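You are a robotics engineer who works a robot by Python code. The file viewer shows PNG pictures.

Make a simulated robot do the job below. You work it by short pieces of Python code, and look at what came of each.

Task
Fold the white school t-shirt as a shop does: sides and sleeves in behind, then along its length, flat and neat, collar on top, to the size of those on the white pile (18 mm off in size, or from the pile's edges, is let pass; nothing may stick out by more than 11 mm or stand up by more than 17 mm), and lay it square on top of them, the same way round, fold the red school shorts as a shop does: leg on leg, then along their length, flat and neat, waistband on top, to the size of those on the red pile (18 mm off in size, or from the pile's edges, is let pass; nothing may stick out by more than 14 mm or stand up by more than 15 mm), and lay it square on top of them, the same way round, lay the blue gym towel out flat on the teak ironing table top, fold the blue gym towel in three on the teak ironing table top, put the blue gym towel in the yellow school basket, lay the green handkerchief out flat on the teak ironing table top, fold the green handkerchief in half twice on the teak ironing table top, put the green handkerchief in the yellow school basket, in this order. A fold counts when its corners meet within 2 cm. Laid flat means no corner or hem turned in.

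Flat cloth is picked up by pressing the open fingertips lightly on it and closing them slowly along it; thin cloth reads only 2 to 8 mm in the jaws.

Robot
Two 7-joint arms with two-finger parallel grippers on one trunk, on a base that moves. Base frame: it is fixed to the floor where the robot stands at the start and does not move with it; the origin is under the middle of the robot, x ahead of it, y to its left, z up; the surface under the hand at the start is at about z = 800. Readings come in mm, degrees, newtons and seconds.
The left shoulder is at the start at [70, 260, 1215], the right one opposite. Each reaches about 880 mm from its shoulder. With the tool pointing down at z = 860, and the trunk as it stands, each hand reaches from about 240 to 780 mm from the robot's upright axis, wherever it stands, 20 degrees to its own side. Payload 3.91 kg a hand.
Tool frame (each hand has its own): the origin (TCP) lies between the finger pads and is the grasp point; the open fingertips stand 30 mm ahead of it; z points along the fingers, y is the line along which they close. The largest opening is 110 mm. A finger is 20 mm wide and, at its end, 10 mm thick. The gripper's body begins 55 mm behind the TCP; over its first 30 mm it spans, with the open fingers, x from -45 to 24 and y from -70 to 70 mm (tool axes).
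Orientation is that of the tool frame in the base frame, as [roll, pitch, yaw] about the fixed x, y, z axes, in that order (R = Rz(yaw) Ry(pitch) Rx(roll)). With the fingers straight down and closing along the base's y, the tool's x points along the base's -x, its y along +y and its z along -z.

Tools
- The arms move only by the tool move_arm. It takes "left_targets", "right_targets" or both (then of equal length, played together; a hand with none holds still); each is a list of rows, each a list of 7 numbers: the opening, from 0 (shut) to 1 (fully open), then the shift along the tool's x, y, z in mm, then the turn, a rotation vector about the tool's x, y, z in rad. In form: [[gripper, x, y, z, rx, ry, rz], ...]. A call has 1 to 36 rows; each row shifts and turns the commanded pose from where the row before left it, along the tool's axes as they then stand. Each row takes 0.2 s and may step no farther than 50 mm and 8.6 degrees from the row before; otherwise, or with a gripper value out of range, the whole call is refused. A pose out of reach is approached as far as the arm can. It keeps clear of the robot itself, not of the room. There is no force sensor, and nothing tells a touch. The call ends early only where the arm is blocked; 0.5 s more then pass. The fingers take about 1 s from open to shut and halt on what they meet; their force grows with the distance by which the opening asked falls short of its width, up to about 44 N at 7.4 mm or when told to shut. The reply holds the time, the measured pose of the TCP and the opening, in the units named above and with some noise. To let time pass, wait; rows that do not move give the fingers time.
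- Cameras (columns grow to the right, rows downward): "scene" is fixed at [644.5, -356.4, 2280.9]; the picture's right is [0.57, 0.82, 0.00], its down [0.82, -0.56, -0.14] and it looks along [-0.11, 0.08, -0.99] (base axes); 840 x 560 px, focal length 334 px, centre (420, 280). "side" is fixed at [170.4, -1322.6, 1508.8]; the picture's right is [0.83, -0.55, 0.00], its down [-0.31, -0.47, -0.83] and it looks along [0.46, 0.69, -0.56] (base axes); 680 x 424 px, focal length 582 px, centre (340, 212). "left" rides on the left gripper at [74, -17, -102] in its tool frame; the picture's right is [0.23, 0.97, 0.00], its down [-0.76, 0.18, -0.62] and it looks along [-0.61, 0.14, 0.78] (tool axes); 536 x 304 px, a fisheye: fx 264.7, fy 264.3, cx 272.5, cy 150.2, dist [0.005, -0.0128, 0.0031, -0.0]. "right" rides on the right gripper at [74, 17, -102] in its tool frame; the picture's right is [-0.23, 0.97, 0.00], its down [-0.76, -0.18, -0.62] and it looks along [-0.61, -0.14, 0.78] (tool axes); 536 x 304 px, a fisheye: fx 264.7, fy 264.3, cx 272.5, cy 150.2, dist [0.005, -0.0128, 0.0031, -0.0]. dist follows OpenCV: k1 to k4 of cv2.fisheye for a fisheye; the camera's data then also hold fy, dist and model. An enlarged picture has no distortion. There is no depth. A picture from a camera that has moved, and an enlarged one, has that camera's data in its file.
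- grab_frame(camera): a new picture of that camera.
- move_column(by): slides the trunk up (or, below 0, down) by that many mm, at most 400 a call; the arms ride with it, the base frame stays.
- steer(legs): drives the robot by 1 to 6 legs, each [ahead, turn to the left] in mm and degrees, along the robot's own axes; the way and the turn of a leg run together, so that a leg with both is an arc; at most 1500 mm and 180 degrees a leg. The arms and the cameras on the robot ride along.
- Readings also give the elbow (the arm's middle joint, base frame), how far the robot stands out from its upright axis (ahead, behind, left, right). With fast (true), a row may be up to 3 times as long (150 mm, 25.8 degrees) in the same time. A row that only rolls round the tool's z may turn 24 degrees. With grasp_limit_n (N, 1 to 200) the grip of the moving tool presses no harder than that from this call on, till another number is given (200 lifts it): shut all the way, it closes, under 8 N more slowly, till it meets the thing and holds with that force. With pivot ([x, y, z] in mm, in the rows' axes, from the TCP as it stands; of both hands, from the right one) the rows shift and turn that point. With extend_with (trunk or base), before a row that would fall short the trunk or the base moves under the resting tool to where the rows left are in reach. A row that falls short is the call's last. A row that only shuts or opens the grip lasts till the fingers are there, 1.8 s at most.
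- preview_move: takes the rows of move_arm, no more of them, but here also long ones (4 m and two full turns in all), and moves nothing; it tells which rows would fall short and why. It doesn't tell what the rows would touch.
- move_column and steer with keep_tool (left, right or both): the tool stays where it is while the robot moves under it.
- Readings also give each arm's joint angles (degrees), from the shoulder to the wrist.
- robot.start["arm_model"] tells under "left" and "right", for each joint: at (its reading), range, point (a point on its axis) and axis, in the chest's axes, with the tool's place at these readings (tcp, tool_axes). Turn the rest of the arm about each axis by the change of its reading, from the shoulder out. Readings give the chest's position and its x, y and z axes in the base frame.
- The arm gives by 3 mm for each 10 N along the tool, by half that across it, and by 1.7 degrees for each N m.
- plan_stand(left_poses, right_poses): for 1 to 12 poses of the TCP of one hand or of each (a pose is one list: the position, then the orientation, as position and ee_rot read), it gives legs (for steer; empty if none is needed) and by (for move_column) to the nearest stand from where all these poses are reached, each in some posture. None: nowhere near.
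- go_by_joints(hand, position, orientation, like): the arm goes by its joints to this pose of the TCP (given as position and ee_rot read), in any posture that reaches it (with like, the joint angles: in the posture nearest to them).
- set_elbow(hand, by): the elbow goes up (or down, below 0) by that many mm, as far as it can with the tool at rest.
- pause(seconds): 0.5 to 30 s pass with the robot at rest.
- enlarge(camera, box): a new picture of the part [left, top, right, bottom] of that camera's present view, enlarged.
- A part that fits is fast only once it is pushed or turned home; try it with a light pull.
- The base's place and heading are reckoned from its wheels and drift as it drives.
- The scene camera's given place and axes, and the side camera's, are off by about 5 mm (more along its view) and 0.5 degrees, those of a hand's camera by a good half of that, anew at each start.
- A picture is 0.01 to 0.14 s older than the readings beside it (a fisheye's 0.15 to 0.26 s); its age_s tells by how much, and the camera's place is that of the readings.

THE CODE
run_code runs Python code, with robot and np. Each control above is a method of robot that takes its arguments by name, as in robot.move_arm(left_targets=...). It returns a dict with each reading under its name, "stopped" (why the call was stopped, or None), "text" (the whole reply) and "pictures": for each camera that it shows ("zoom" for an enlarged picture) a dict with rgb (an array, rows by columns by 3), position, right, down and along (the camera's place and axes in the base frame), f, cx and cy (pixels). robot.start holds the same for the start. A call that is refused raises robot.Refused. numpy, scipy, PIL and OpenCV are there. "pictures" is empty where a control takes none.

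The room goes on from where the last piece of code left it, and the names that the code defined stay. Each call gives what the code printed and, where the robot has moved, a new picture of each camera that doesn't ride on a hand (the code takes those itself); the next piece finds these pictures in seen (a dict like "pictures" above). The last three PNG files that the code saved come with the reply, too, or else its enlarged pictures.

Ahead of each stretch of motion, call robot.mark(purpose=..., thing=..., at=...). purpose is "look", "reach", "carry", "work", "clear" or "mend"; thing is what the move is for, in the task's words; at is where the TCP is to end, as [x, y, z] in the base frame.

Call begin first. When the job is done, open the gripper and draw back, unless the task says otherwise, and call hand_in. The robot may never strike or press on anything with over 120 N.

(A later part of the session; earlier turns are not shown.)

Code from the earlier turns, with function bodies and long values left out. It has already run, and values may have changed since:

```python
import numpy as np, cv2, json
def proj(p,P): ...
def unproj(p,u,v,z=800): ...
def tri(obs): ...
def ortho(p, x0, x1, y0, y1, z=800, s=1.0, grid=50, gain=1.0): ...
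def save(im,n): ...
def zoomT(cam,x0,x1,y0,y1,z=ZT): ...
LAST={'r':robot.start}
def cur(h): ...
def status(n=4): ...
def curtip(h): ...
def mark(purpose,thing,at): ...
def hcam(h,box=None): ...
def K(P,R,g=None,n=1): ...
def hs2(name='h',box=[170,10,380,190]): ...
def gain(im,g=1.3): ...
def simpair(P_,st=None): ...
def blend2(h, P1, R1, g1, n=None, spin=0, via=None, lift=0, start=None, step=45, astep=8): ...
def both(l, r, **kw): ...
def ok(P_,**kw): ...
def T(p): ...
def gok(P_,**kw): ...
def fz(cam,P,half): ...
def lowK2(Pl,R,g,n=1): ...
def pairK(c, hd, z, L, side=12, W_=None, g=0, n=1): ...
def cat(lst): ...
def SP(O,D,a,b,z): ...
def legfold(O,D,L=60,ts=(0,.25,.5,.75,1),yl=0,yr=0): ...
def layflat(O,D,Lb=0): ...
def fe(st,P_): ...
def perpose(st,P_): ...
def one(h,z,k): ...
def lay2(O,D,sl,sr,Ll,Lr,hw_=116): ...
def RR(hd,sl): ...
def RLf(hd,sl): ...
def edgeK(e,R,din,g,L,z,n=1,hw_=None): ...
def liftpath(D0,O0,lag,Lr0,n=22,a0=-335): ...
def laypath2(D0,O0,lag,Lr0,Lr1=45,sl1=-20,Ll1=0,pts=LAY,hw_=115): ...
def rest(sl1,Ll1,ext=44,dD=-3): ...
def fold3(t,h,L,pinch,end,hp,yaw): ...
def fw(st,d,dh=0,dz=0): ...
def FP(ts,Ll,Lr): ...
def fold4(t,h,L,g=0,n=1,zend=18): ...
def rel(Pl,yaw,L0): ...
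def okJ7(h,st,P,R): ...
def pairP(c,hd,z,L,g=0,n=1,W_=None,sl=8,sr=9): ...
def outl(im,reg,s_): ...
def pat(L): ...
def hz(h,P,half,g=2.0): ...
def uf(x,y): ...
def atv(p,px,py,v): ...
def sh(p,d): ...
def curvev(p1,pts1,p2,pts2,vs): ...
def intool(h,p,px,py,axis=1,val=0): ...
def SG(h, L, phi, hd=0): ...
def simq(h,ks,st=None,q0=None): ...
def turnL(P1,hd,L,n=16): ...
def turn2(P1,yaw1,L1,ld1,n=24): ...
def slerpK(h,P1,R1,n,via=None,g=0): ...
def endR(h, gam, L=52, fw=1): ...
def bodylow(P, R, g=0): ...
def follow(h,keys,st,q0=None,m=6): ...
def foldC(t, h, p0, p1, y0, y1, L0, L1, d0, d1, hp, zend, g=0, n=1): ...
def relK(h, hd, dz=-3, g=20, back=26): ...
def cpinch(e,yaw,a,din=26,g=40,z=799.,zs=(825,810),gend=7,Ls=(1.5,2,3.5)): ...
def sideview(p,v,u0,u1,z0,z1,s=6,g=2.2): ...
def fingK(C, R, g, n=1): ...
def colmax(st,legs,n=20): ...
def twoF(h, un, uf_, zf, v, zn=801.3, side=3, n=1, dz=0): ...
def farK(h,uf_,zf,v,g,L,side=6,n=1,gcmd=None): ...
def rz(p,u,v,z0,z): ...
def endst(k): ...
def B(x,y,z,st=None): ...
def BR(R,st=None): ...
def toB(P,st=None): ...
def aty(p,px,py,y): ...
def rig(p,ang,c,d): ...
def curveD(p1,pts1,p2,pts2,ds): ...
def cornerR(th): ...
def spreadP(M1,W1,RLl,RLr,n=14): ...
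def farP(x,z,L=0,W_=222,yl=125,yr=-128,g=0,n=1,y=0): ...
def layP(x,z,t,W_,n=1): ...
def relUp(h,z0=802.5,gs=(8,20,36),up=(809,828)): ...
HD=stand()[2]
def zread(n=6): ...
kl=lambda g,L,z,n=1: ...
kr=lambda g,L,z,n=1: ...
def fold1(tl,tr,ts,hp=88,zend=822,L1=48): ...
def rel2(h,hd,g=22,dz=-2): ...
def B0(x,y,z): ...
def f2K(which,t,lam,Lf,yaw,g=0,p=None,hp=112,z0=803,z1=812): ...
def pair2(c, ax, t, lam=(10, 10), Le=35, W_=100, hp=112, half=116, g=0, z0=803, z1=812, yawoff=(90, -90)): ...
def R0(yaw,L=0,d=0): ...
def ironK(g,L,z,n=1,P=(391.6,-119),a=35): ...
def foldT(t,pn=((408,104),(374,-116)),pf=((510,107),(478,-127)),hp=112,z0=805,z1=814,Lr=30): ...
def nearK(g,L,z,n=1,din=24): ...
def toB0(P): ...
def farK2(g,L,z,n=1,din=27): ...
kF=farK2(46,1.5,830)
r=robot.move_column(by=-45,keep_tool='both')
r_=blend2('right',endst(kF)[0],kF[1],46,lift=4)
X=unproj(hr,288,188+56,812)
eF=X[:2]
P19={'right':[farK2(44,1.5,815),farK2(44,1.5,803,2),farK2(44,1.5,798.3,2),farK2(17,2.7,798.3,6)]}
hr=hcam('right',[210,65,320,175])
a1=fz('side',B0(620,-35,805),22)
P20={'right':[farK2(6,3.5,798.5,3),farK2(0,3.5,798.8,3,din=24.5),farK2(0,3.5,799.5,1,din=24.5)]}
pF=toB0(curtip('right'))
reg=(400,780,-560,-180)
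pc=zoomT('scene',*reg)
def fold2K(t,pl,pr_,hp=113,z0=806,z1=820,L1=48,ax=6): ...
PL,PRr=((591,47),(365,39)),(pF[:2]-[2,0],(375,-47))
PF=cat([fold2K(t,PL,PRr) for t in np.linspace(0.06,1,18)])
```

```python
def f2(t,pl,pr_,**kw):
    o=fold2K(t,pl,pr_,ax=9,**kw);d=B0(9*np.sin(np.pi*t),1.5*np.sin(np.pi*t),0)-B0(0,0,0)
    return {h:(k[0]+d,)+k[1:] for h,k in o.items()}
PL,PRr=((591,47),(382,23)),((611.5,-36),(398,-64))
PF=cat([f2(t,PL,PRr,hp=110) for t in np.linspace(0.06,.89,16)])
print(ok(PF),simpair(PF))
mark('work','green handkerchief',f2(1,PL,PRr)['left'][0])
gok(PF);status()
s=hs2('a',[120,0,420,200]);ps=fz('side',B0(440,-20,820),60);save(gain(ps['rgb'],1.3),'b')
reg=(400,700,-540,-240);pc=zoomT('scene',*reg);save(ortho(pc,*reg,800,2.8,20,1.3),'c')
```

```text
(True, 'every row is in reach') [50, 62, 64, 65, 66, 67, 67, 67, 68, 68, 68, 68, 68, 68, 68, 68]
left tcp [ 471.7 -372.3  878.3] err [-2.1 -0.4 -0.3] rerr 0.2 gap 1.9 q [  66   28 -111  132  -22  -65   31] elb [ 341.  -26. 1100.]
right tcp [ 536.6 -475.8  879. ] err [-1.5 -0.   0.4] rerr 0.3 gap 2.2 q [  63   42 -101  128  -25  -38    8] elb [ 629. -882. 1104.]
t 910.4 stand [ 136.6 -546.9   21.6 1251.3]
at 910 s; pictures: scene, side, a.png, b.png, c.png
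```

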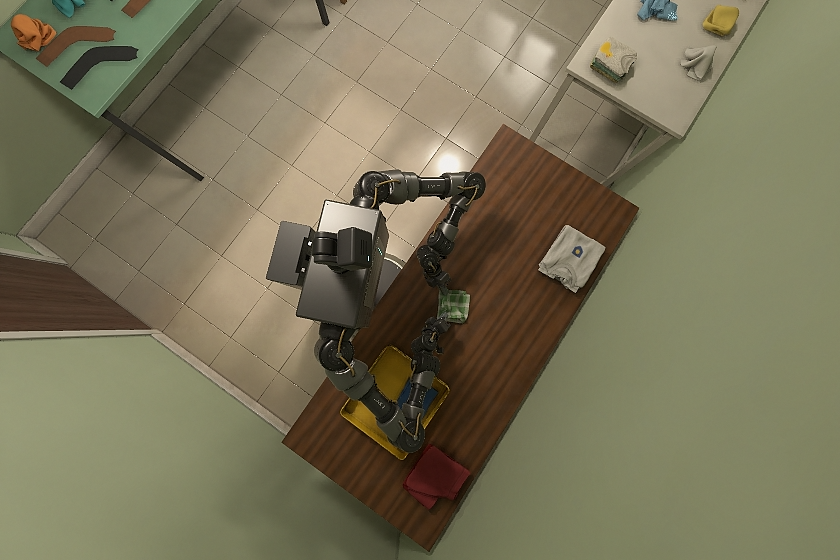

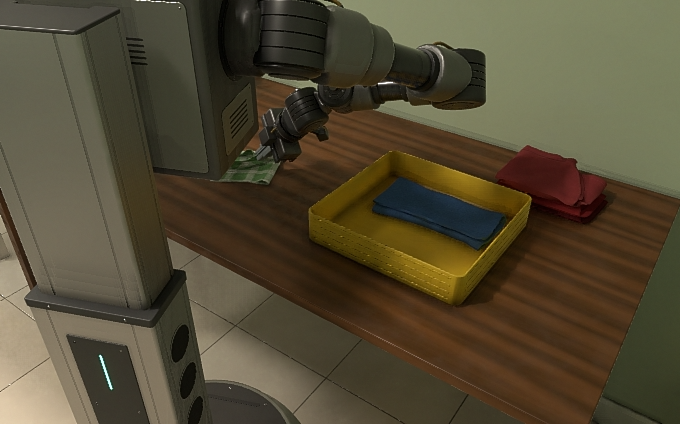

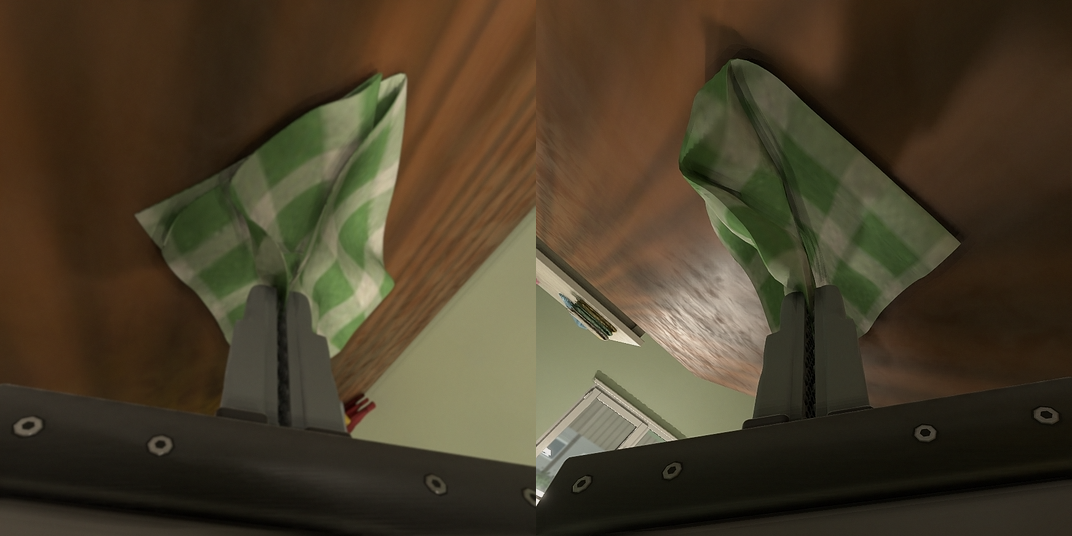

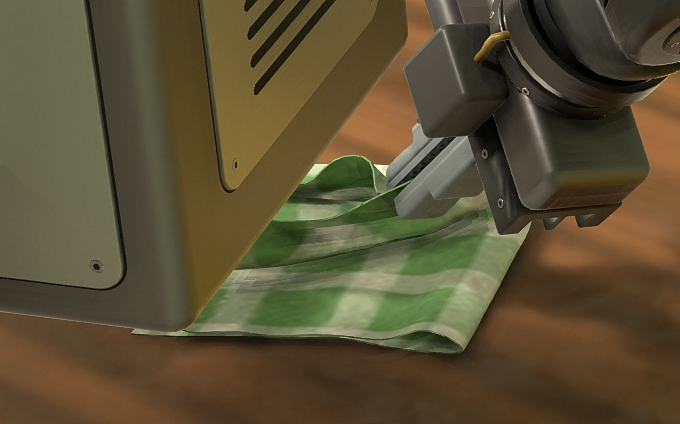

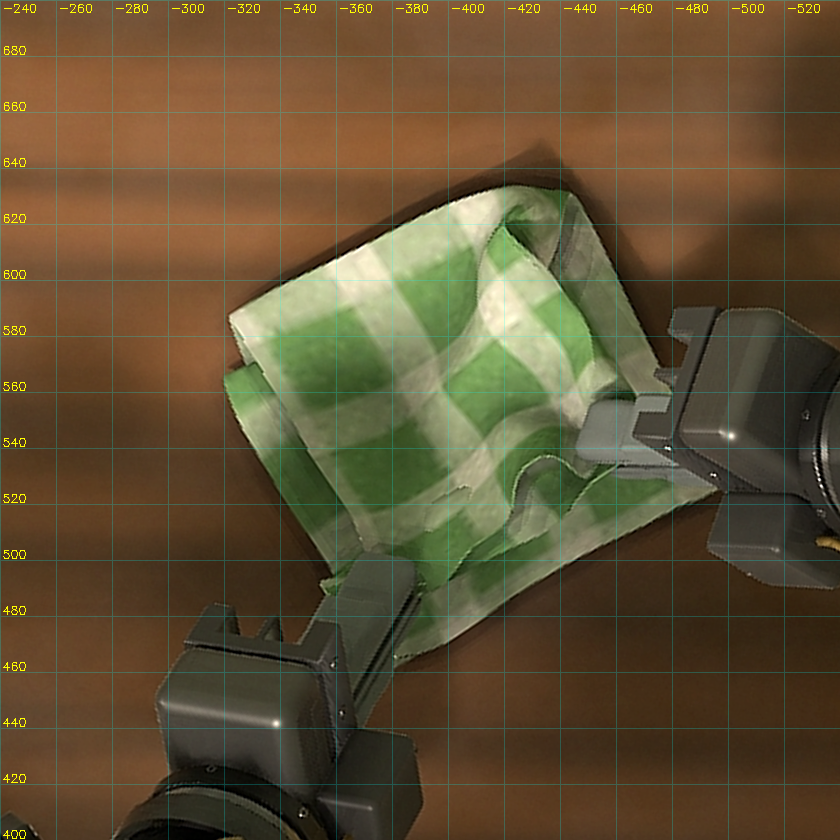

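```python
print('D',toB0(unproj(s['left'],135,215,801)).round(1),'B',toB0(unproj(s['left'],166,243,809)).round(1),'NR',toB0(unproj(s['right'],960-536,243,804)).round(1),toB0(unproj(ps,465,350,800)).round(1))
print(toB0(curtip('left')),toB0(curtip('right')))
e1=f2(.95,PL,PRr);e2=f2(1,PL,PRr)
P21={'left':[K(B0(383,24,843),e1['left'][1],0,2),K(B0(380,25,830),e2['left'][1],0,2)],'right':[K(B0(401,-71,843),e1['right'][1],0,2),K(B0(399,-76,830),e2['right'][1],0,2)]}
print(ok(P21))
gok(P21);status()
s=hs2('a',[120,0,420,200]);ps=fz('side',B0(440,-20,820),60);save(gain(ps['rgb'],1.3),'b')
pc=zoomT('scene',*reg);save(ortho(pc,*reg,800,2.8,20,1.3),'c')
```

```text
D [365.2  50.7 801. ] B [369.9  38.7 809. ] NR [378.6 -91.2 804. ] [379.  -95.8 800. ]
[391.23  24.22 856.85] [407.36 -62.66 856.85]
(False, "left hand would fall short: row 3 (row 3: the arm can't take that pose from this posture; short by 5.0 mm and 2.0 degrees; another posture of the arm reaches the last pose; with extend_with the robot looks for a place from which the rows are in reach)")
Traceback (most recent call last):
  File "code423", line 6, in <module>
    gok(P21);status()
    ~~~^^^^^
  File "code119", line 3, in gok
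    if not o: raise RuntimeError('preview: '+t[:400])
              ^^^^^^^^^^^^^^^^^^^^^^^^^^^^^^^^^^^^^^^
RuntimeError: preview: left hand would fall short: row 3 (row 3: the arm can't take that pose from this posture; short by 5.0 mm and 2.0 degrees; another posture of the arm reaches the last pose; with extend_with the robot looks for a place from which the rows are in reach)
at 910 s; pictures: scene, side
```

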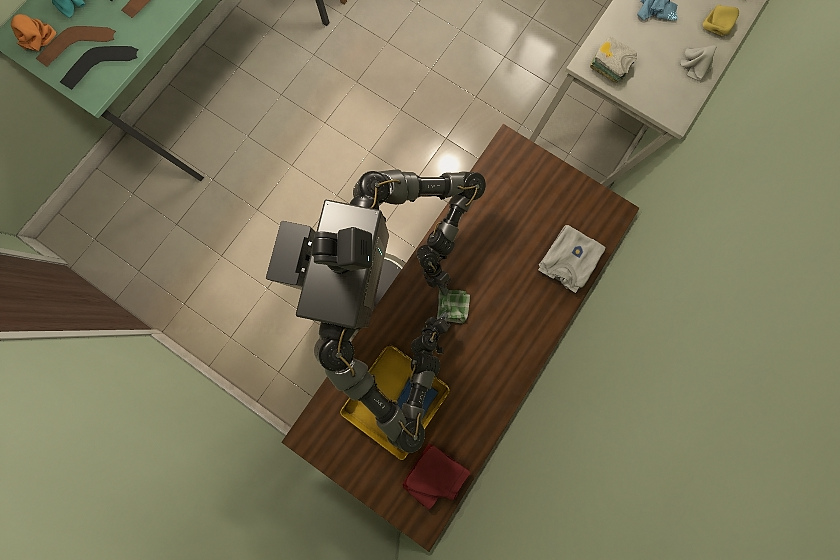

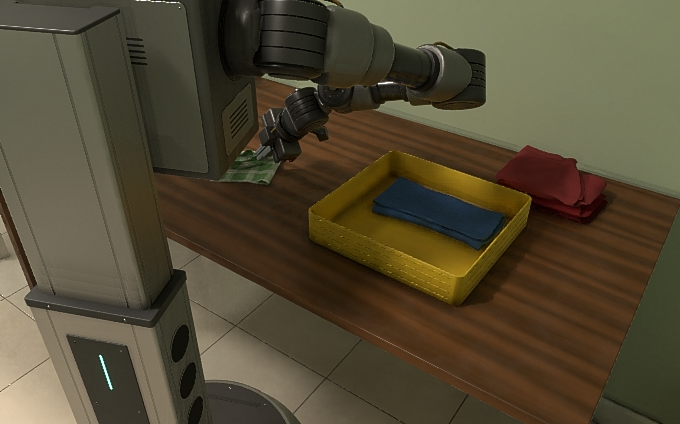

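```python
Dx,e=tri([(s['left'],135,215),(ps,132,333)]);print('D',toB0(Dx).round(1),e,toB0(unproj(ps,132,333,798)).round(1))
Rl2=R0(58,45,-48);Rr2=R0(-38,47,56)
P21={'left':[K(B0(385,26,843),Rl2,0,2),K(B0(383,27,830),Rl2,0,2)],'right':[K(B0(401,-70,843),Rr2,0,2),K(B0(399,-75,830),Rr2,0,2)]}
ext={'left':P21['left']+[K(B0(380,27,815),Rl2,0,2),K(B0(360,50,825),Rl2,20,2)],'right':P21['right']+[K(B0(399,-75,815),Rr2,0,2),K(B0(380,-105,825),Rr2,20,2)]}
print(ok(ext),simpair(ext))
```

```text
D [365.6  45.7 795.1] [0.282085994313937, 0.282085994313759] [360.9  43.4 798. ]
(True, 'every row is in reach') [77, 83, 83, 136]
at 910 s; pictures: scene, side
```

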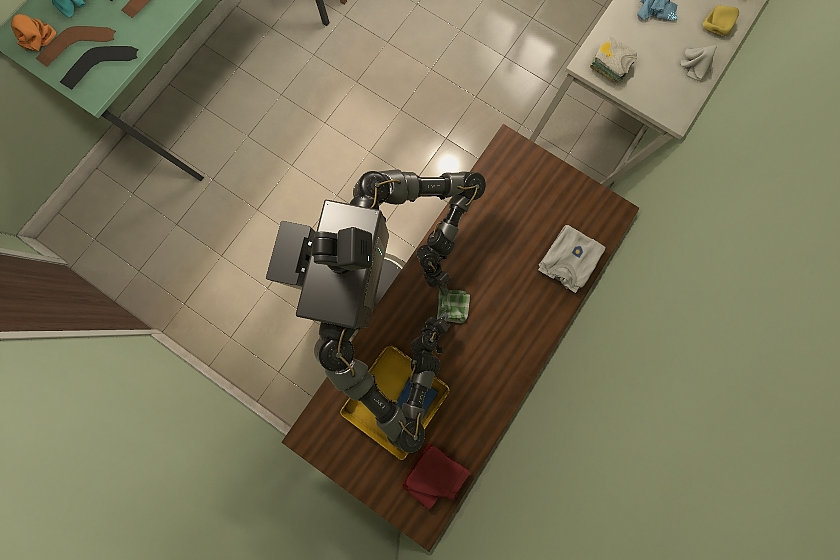

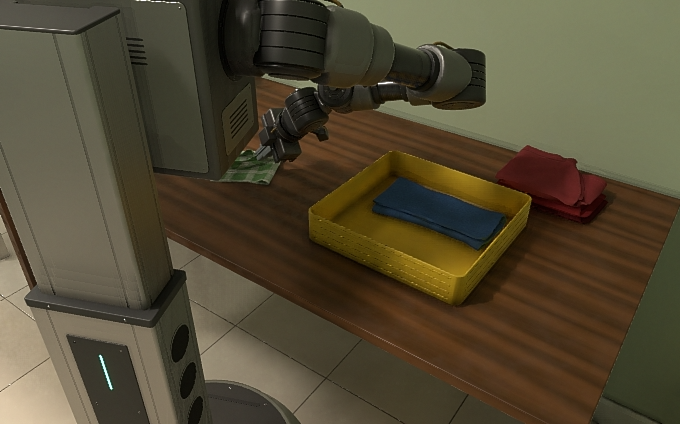

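```python
gok(P21);status()
s=hs2('a',[150,10,390,190]);ps=fz('side',B0(440,-20,820),60);save(gain(ps['rgb'],1.3),'b')
pc=zoomT('scene',*reg);save(ortho(pc,*reg,800,2.8,20,1.3),'c')
```

```text
left tcp [ 464.5 -375.1  852.9] err [-0.6 -3.7  1.7] rerr 0.3 gap 1.9 q [  52   33 -106  129   -2  -62   -4] elb [ 278.  -14. 1041.]
right tcp [ 528.8 -489.8  849.2] err [-3.1  1.4 -1.3] rerr 0.3 gap 2.2 q [ 50  45 -99 128  -9 -43 -22] elb [ 593. -910. 1063.]
t 911.7 stand [ 136.4 -546.9   21.6 1251.3]
at 912 s; pictures: scene, side, a.png, b.png, c.png
```

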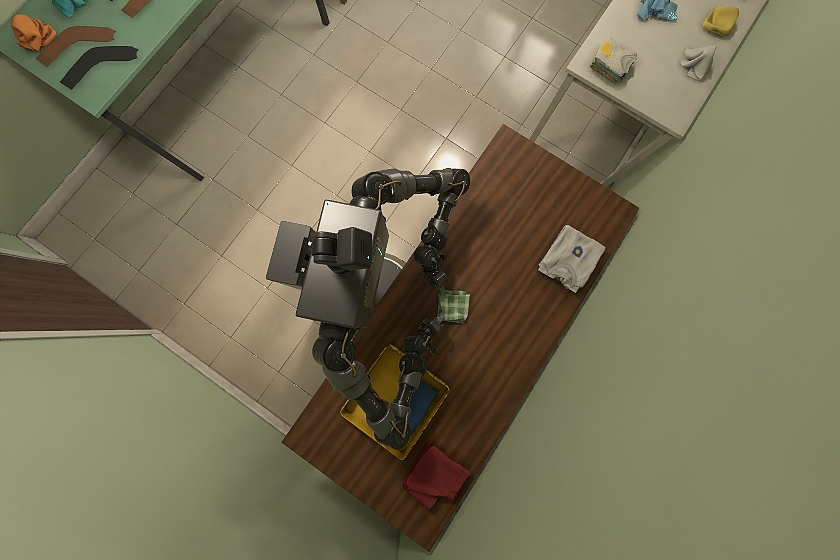

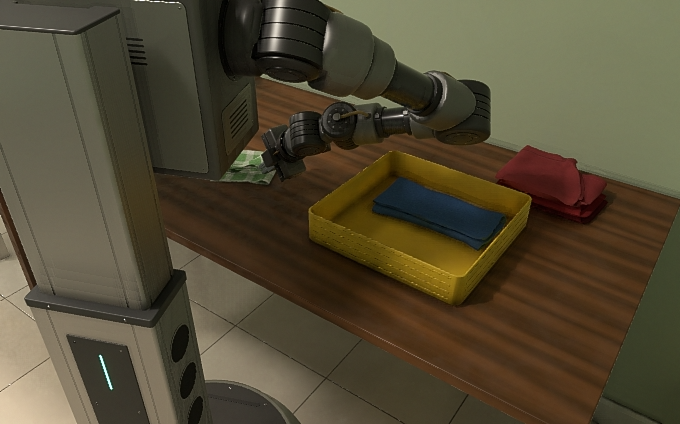

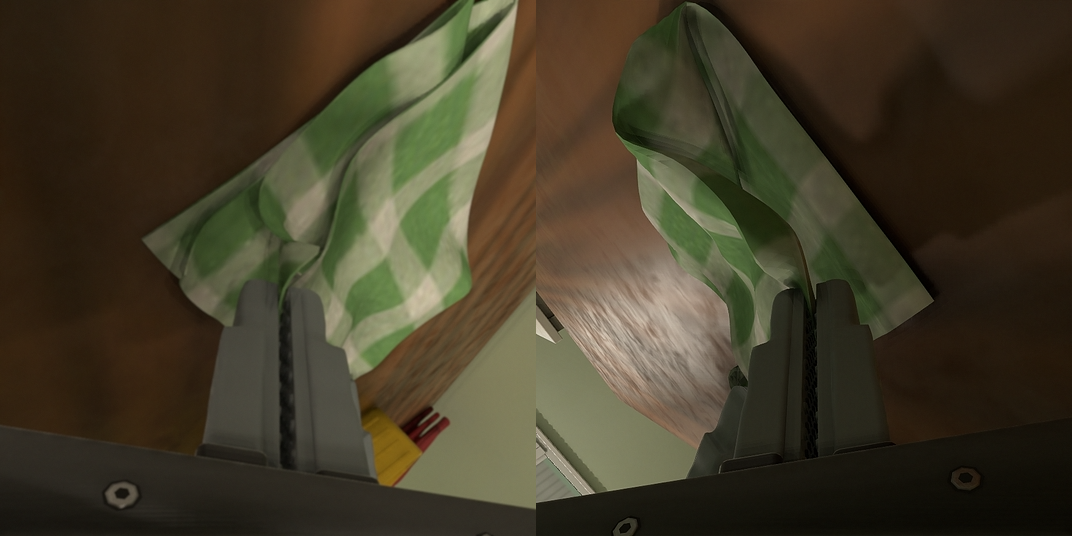

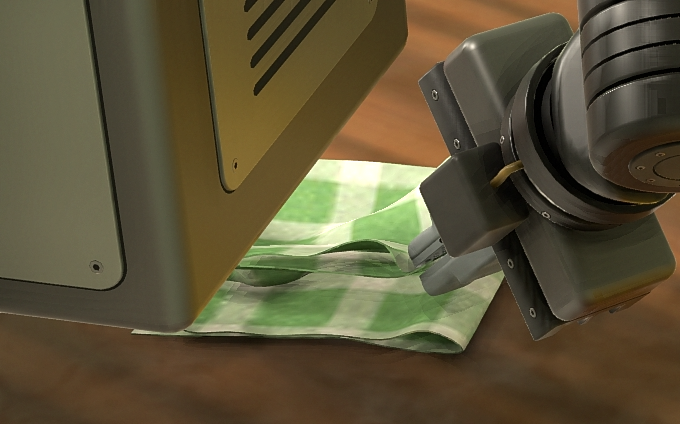

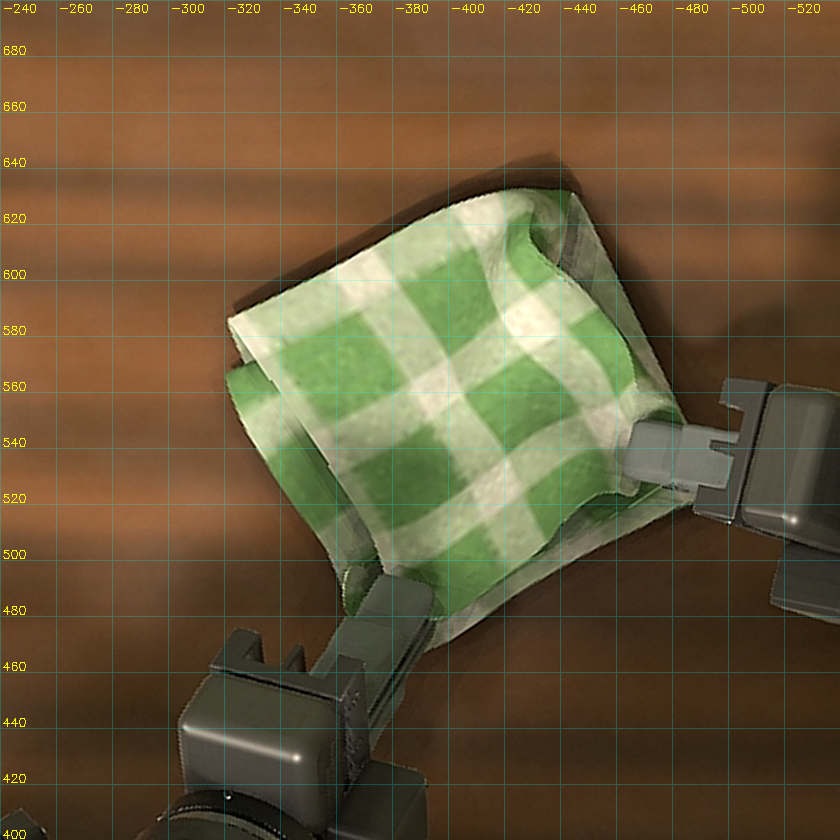

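```python
Rl2=R0(55,45,-48);Rr2=R0(-40,47,54)
P22={'left':[K(B0(378,38,828),Rl2,0,2),K(B0(376,41,820),Rl2,0,2)],'right':[K(B0(397,-67,828),Rr2,0,2),K(B0(396,-65,822),Rr2,0,2)]}
gok(P22);status()
s=hs2('a',[150,10,390,190]);ps=fz('side',B0(440,-20,820),60);save(gain(ps['rgb'],1.3),'b')
pc=zoomT('scene',*reg);save(ortho(pc,*reg,812,2.8,20,1.3),'c')
```

```text
left tcp [ 453.  -363.1  842.5] err [-0.4 -2.1  1.3] rerr 0.3 gap 1.9 q [  49   36 -106  129    3  -60  -14] elb [ 256.   -6. 1031.]
right tcp [ 521.6 -481.   842.1] err [-3.   1.8 -0.4] rerr 0.2 gap 2.2 q [  49   43 -100  127   -5  -46  -24] elb [ 591. -900. 1051.]
t 913.1 stand [ 136.1 -545.7   21.6 1251. ]
at 913 s; pictures: scene, side, a.png, b.png, c.png
```

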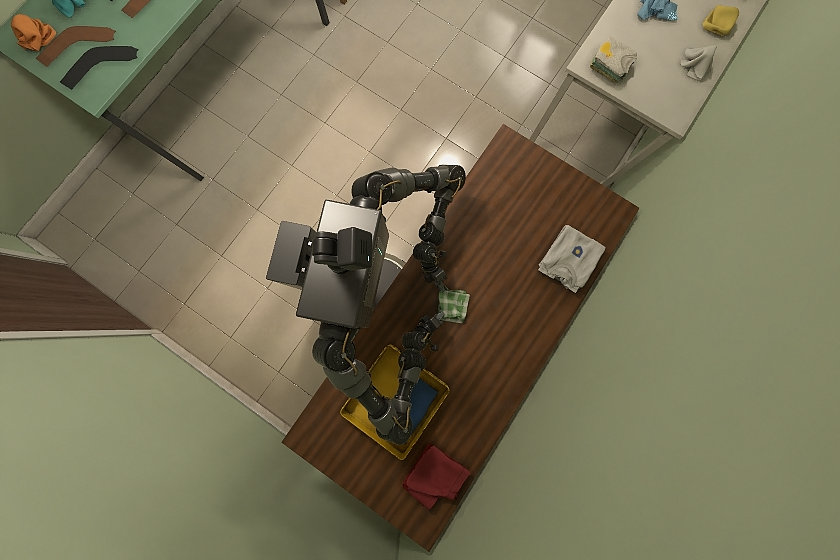

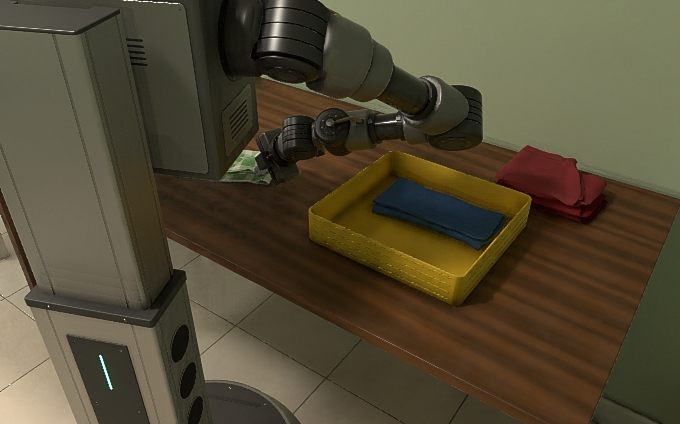

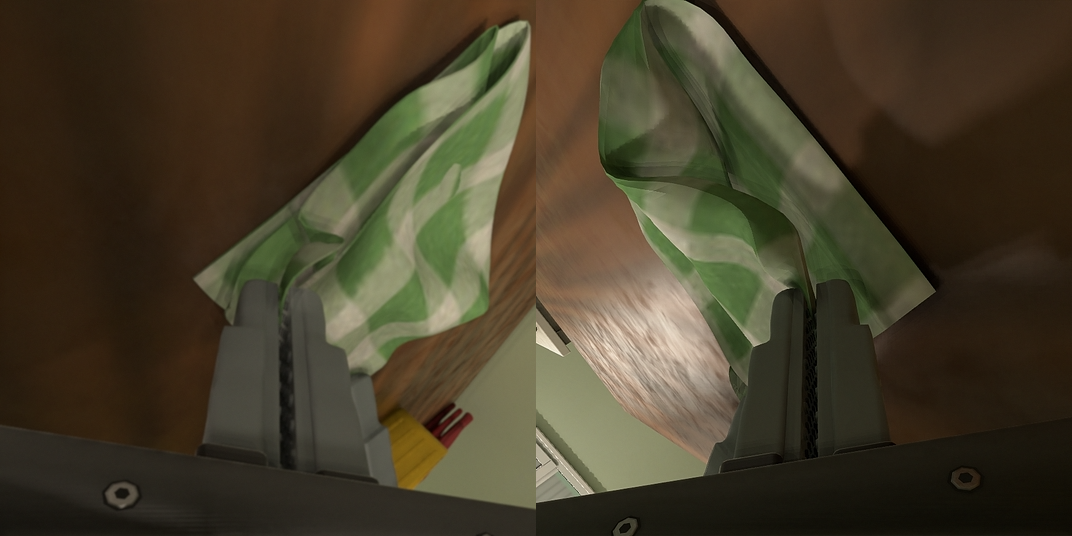

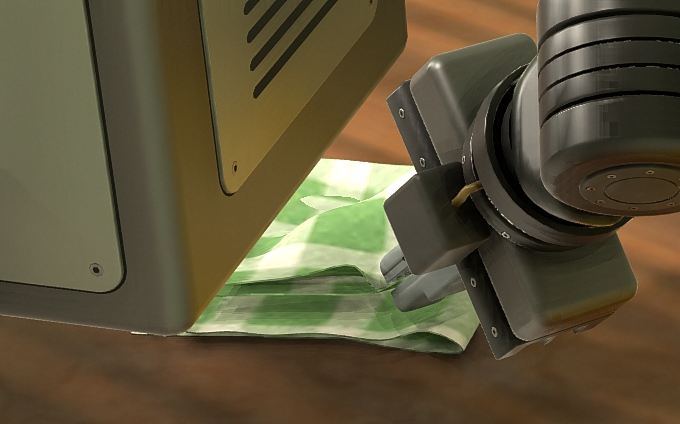

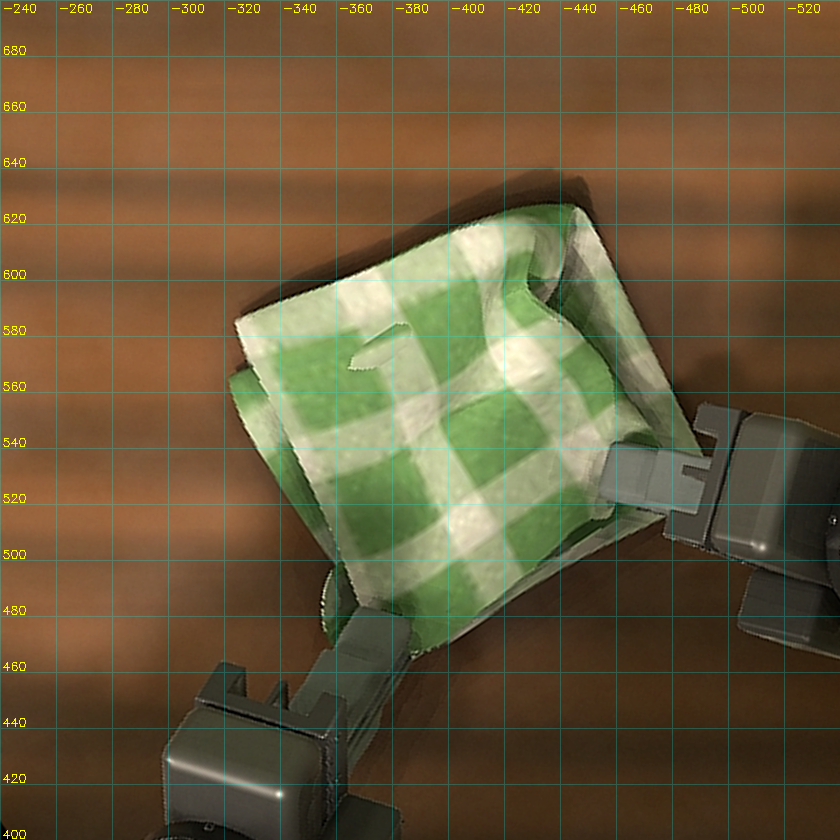

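```python
P23={'left':[K(B0(376,41,817),Rl2,0,2)],'right':[K(B0(393,-72,819),Rr2,0,2)]}
gok(P23)
P24={'left':rel2('left',-48+HD,g=20,dz=-1),'right':rel2('right',54+HD,g=20,dz=-1)}
print(ok(P24))
mark('clear','green handkerchief',P24['left'][-1][0])
gok(P24);r=robot.pause(seconds=1.);LAST['r']=r;status()
s=hs2('a',[150,10,390,190]);ps=fz('side',B0(440,-20,820),60);save(gain(ps['rgb'],1.3),'b')
pc=zoomT('scene',*reg);save(ortho(pc,*reg,808,2.8,20,1.3),'c')
```

```text
(True, 'every row is in reach')
left tcp [ 425.1 -345.9  868.5] err [-1.1 -1.4  1. ] rerr 0.3 gap 23.7 q [  49   41 -106  137    6  -62  -18] elb [ 231.   15. 1043.]
right tcp [ 516.4 -520.5  869. ] err [-0.9  1.  -0.2] rerr 0.1 gap 24.2 q [  50   50 -100  134   -6  -47  -24] elb [ 582. -941. 1073.]
t 916.9 stand [ 136.2 -545.8   21.6 1251.2]
at 917 s; pictures: scene, side, a.png, b.png, c.png
```

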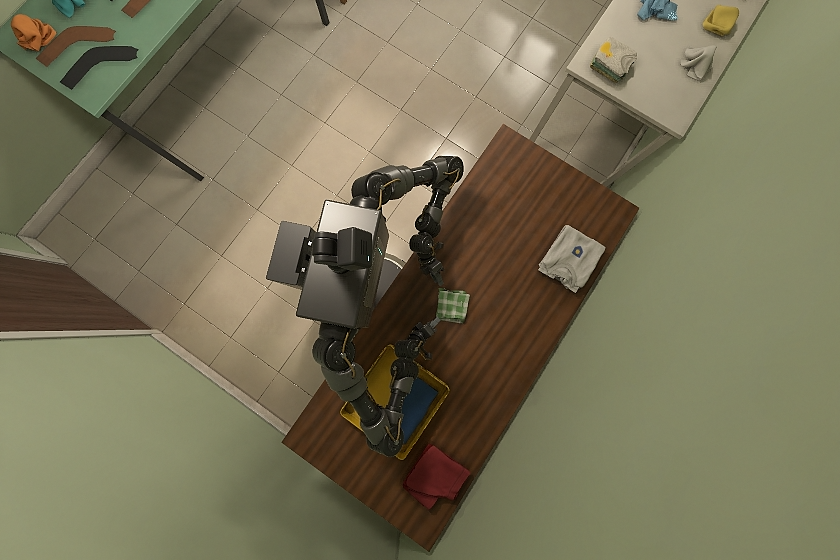

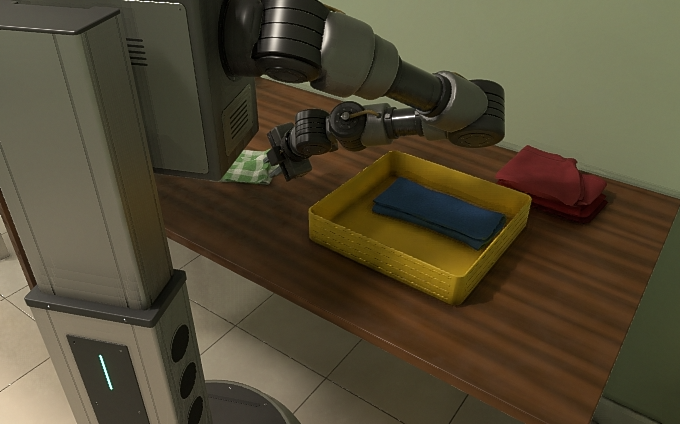

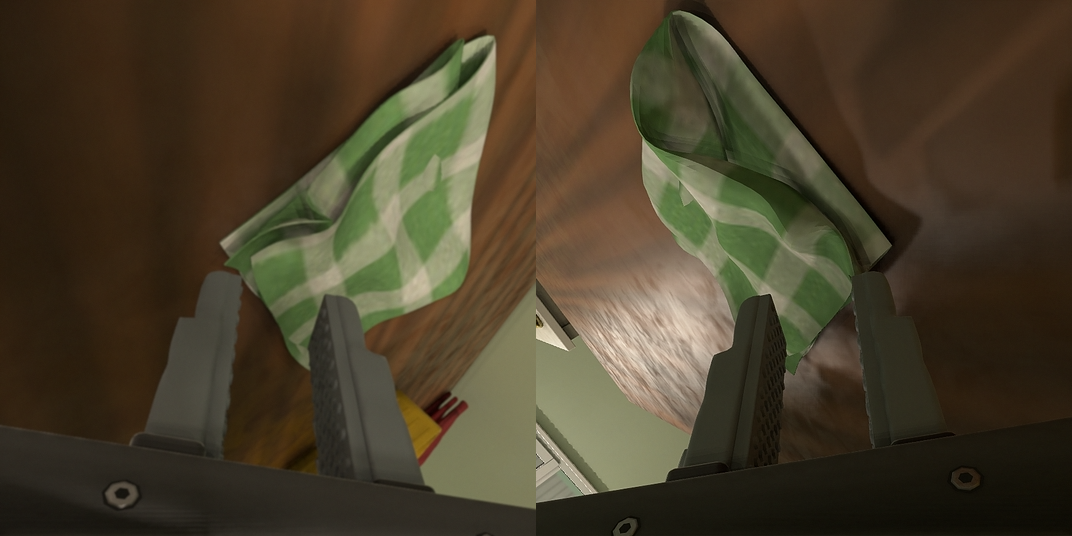

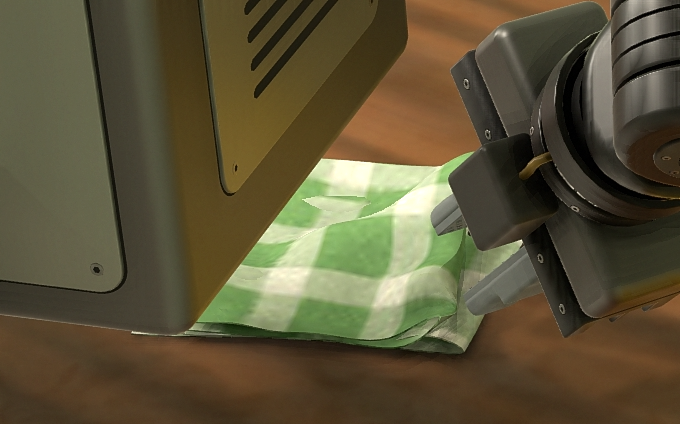

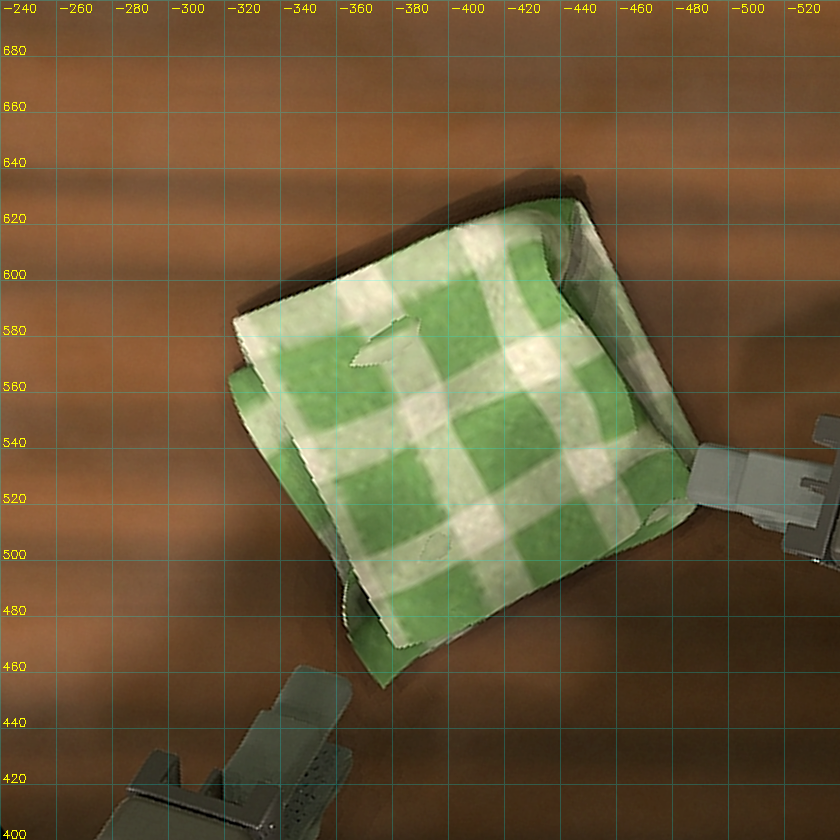

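```python
cl=np.array([462,-380,808.]);cr=np.array([522,-490,808.])
a3=fz('scene',cl,11);a4=fz('scene',cr,11);a2=fz('side',cr,18)
hl=hz('left',cl,26);hr=hz('right',cr,30)
save(np.hstack([gain(hl['rgb'],1.7),gain(hr['rgb'],1.7)]),'a');save(gain(a2['rgb'],1.5),'b');save(np.vstack([gain(a3['rgb'],1.5),gain(a4['rgb'],1.4)]),'c')
```

```text
at 917 s; pictures: a.png, b.png, c.png
```

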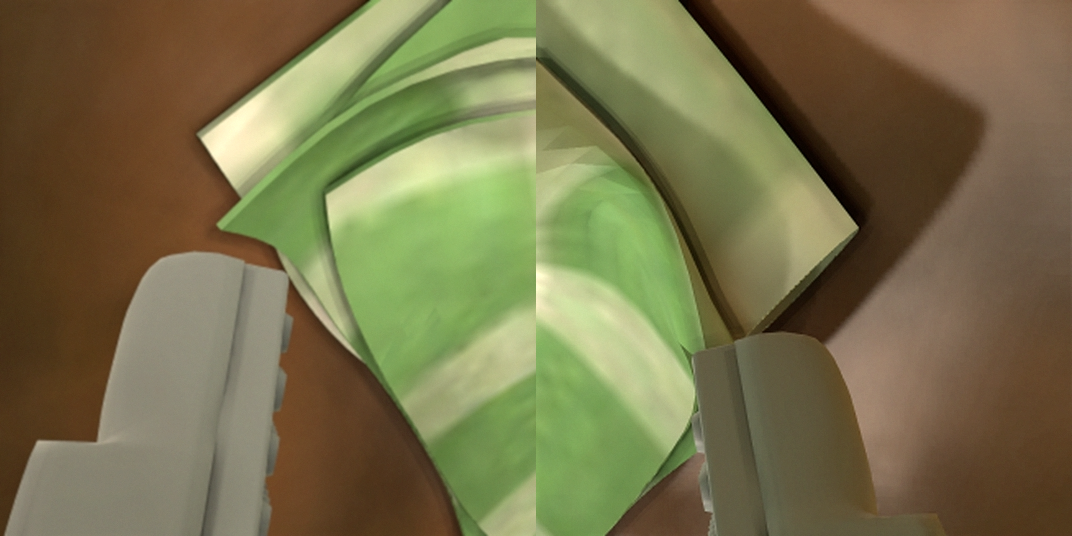

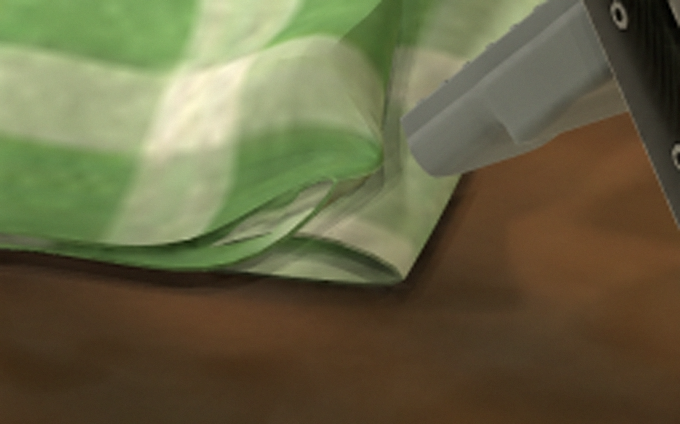

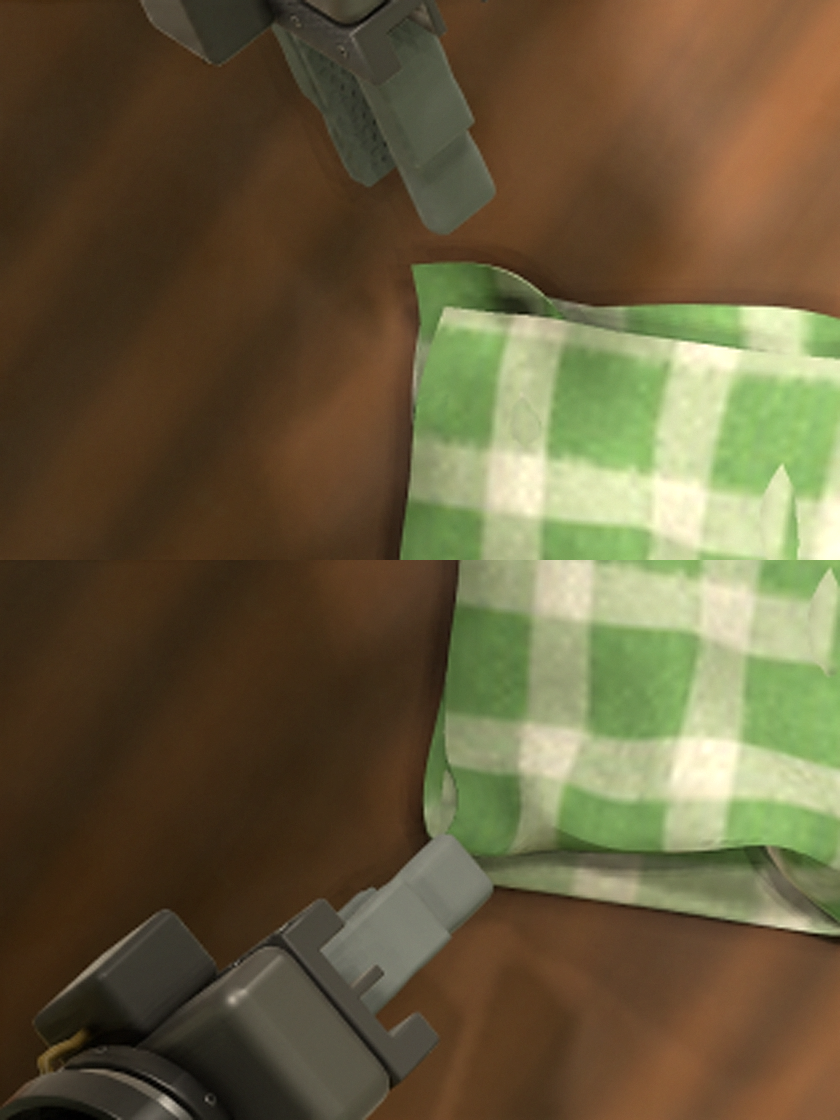

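```python
A_,e=tri([(hl,218,227),(a3,412,265)]);print('A',toB0(A_).round(1),e)
C_,e=tri([(hl,327,193),(a3,443,308)]);print('C',toB0(C_).round(1),e)
for z in(798,801): print('D hand',z,toB0(unproj(hl,198,134,z)).round(1))
D_,e=tri([(hl,198,134),(ps,132,333)]);print('D',toB0(D_).round(1),e)
print('AC',np.linalg.norm(A_-C_),np.linalg.norm((A_-C_)[:2]),'DC',np.linalg.norm(D_-C_),np.linalg.norm((D_-C_)[:2]),'DA',np.linalg.norm(D_-A_),np.linalg.norm((D_-A_)[:2]))
N_,e=tri([(hr,858-536,228),(a2,403,279)]);print('crease low',toB0(N_).round(1),e)
M_,e=tri([(a2,381,165),(a4,445,842-560)]);print('crease top',toB0(M_).round(1),e,np.linalg.norm(M_-N_),np.linalg.norm((M_-N_)[:2]))
X,e=tri([(s['right'],640-536,130),(pc,*proj(pc,[597,-439,808]))]);print('kink',toB0(X).round(1),e)
X,e=tri([(s['left'],494,37),(pc,*proj(pc,[586,-323,808]))]);print('hinge left',toB0(X).round(1),e)
```

```text
A [359.1  42.8 803.8] [2.2385401372405123, 2.2385401372404456]
C [370.5  33.3 802.4] [2.729987779416633, 2.729987779416665]
D hand 798 [365.3  47.7 798. ]
D hand 801 [364.4  51.6 801. ]
D [365.4  45.4 795.6] [0.6302701350237934, 0.6302701350238457]
AC 14.949467378598548 14.877619185103708 DC 14.829816586746785 13.19824606027757 DA 10.731418979721308 6.891414270667202
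crease low [378.1 -94.7 801.5] [1.849051073671452, 1.8490510736712762]
crease top [380.8 -89.5 816.3] [2.8449230362094475, 2.844923036209491] 15.973950504501294 5.880918562377562
kink [464.4 -71.2 842.8] [1.8885233380970528, 1.888523338097224]
hinge left [500.8  44.8 805.4] [1.901995532386219, 1.9019955323860944]
at 917 s; pictures: none, as the robot has not moved
```

```python
def creaseK(g,L,z,n=1,P=(411,-70),a=3): return lowK2(B0(*P,z+10*np.sin(np.radians(L))),R0(a-90,max(L,.01),a),g,n)
kC=creaseK(0,6,875)
P25=both(dict(P1=B0(400,260,960),R1=R0(70,20,-60),g1=50,via=B0(350,130,890)),dict(P1=endst(kC)[0],R1=kC[1],g1=0,via=B0(378,-108,880)))
print(ok(P25),simpair(P25))
mark('reach','green handkerchief',creaseK(0,6,804)[0])
gok(P25);r=robot.pause(seconds=1.);LAST['r']=r;status()
hr=hcam('right',[150,10,390,190]);save(gain(hr['rgb'],1.4),'a');ps=fz('side',B0(440,-20,820),60);save(gain(ps['rgb'],1.3),'b')
print(proj(hr,B0(411,-70,822)),proj(hr,B0(411,-70,804)),proj(hr,B0(498,-70,804)))
```

```text
(False, 'left hand would fall short: row 5 (row 5: joint 3, 4 at its end (1 is at the shoulder); short by 21.0 mm and 2.0 degrees; another posture of the arm reaches the last pose; with extend_with the robot looks for a place from which the rows are in reach)') [155, 164, 175, 189, 206, 223, 240, 252, 246]
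Traceback (most recent call last):
  File "code430", line 6, in <module>
    gok(P25);r=robot.pause(seconds=1.);LAST['r']=r;status()
    ~~~^^^^^
  File "code119", line 3, in gok
    if not o: raise RuntimeError('preview: '+t[:400])
              ^^^^^^^^^^^^^^^^^^^^^^^^^^^^^^^^^^^^^^^
RuntimeError: preview: left hand would fall short: row 5 (row 5: joint 3, 4 at its end (1 is at the shoulder); short by 21.0 mm and 2.0 degrees; another posture of the arm reaches the last pose; with extend_with the robot looks for a place from which the rows are in reach)
at 917 s; pictures: scene, side
```

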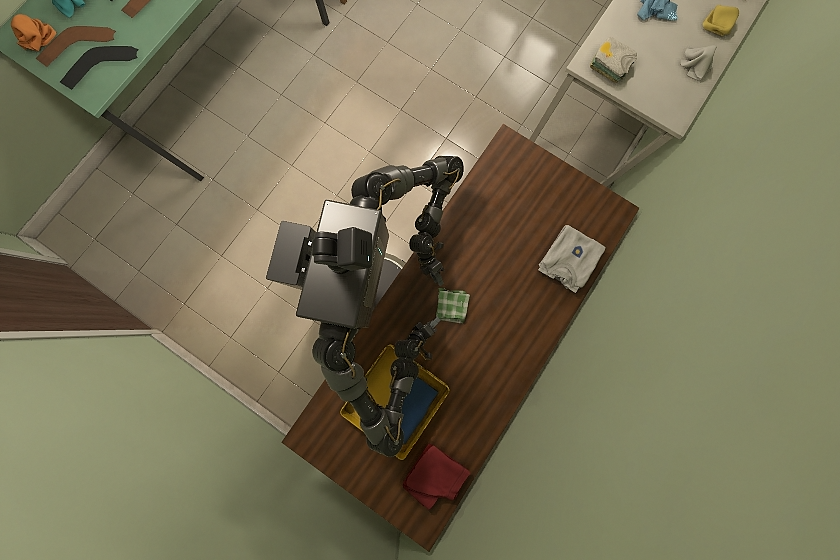

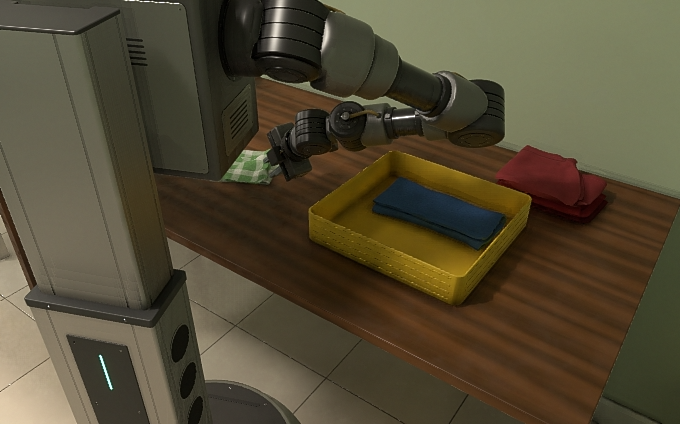

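```python
P25=both(dict(P1=B0(480,220,935),R1=R0(75,22,-70),g1=50,via=B0(390,130,885)),dict(P1=endst(kC)[0],R1=kC[1],g1=0,via=B0(378,-108,880)))
print(ok(P25),simpair(P25))
mark('reach','green handkerchief',creaseK(0,6,804)[0])
gok(P25);r=robot.pause(seconds=1.);LAST['r']=r;status()
hr=hcam('right',[150,10,390,190]);save(gain(hr['rgb'],1.4),'a');ps=fz('side',B0(440,-20,820),60);save(gain(ps['rgb'],1.3),'b')
print(proj(hr,B0(411,-70,822)),proj(hr,B0(411,-70,804)),proj(hr,B0(498,-70,804)))
```

```text
(True, 'every row is in reach') [154, 164, 173, 185, 196, 208, 219, 227, 233]
left tcp [ 493.  -156.3  963. ] err [-2.6  1.   0.2] rerr 0.2 gap 49.7 q [ 106   46 -124  120  -44   -1   55] elb [ 267.   60. 1309.]
right tcp [ 542.5 -461.   905.7] err [-0.6  1.  -0.2] rerr 0.4 gap 0.2 q [  97    6 -118  118  -64  -12  107] elb [ 651. -629. 1283.]
t 920.6 stand [ 136.2 -545.8   21.6 1250.9]
[289.86 246.  ] [292.99 228.11] [107.42 253.98]
at 921 s; pictures: scene, side, a.png, b.png
```

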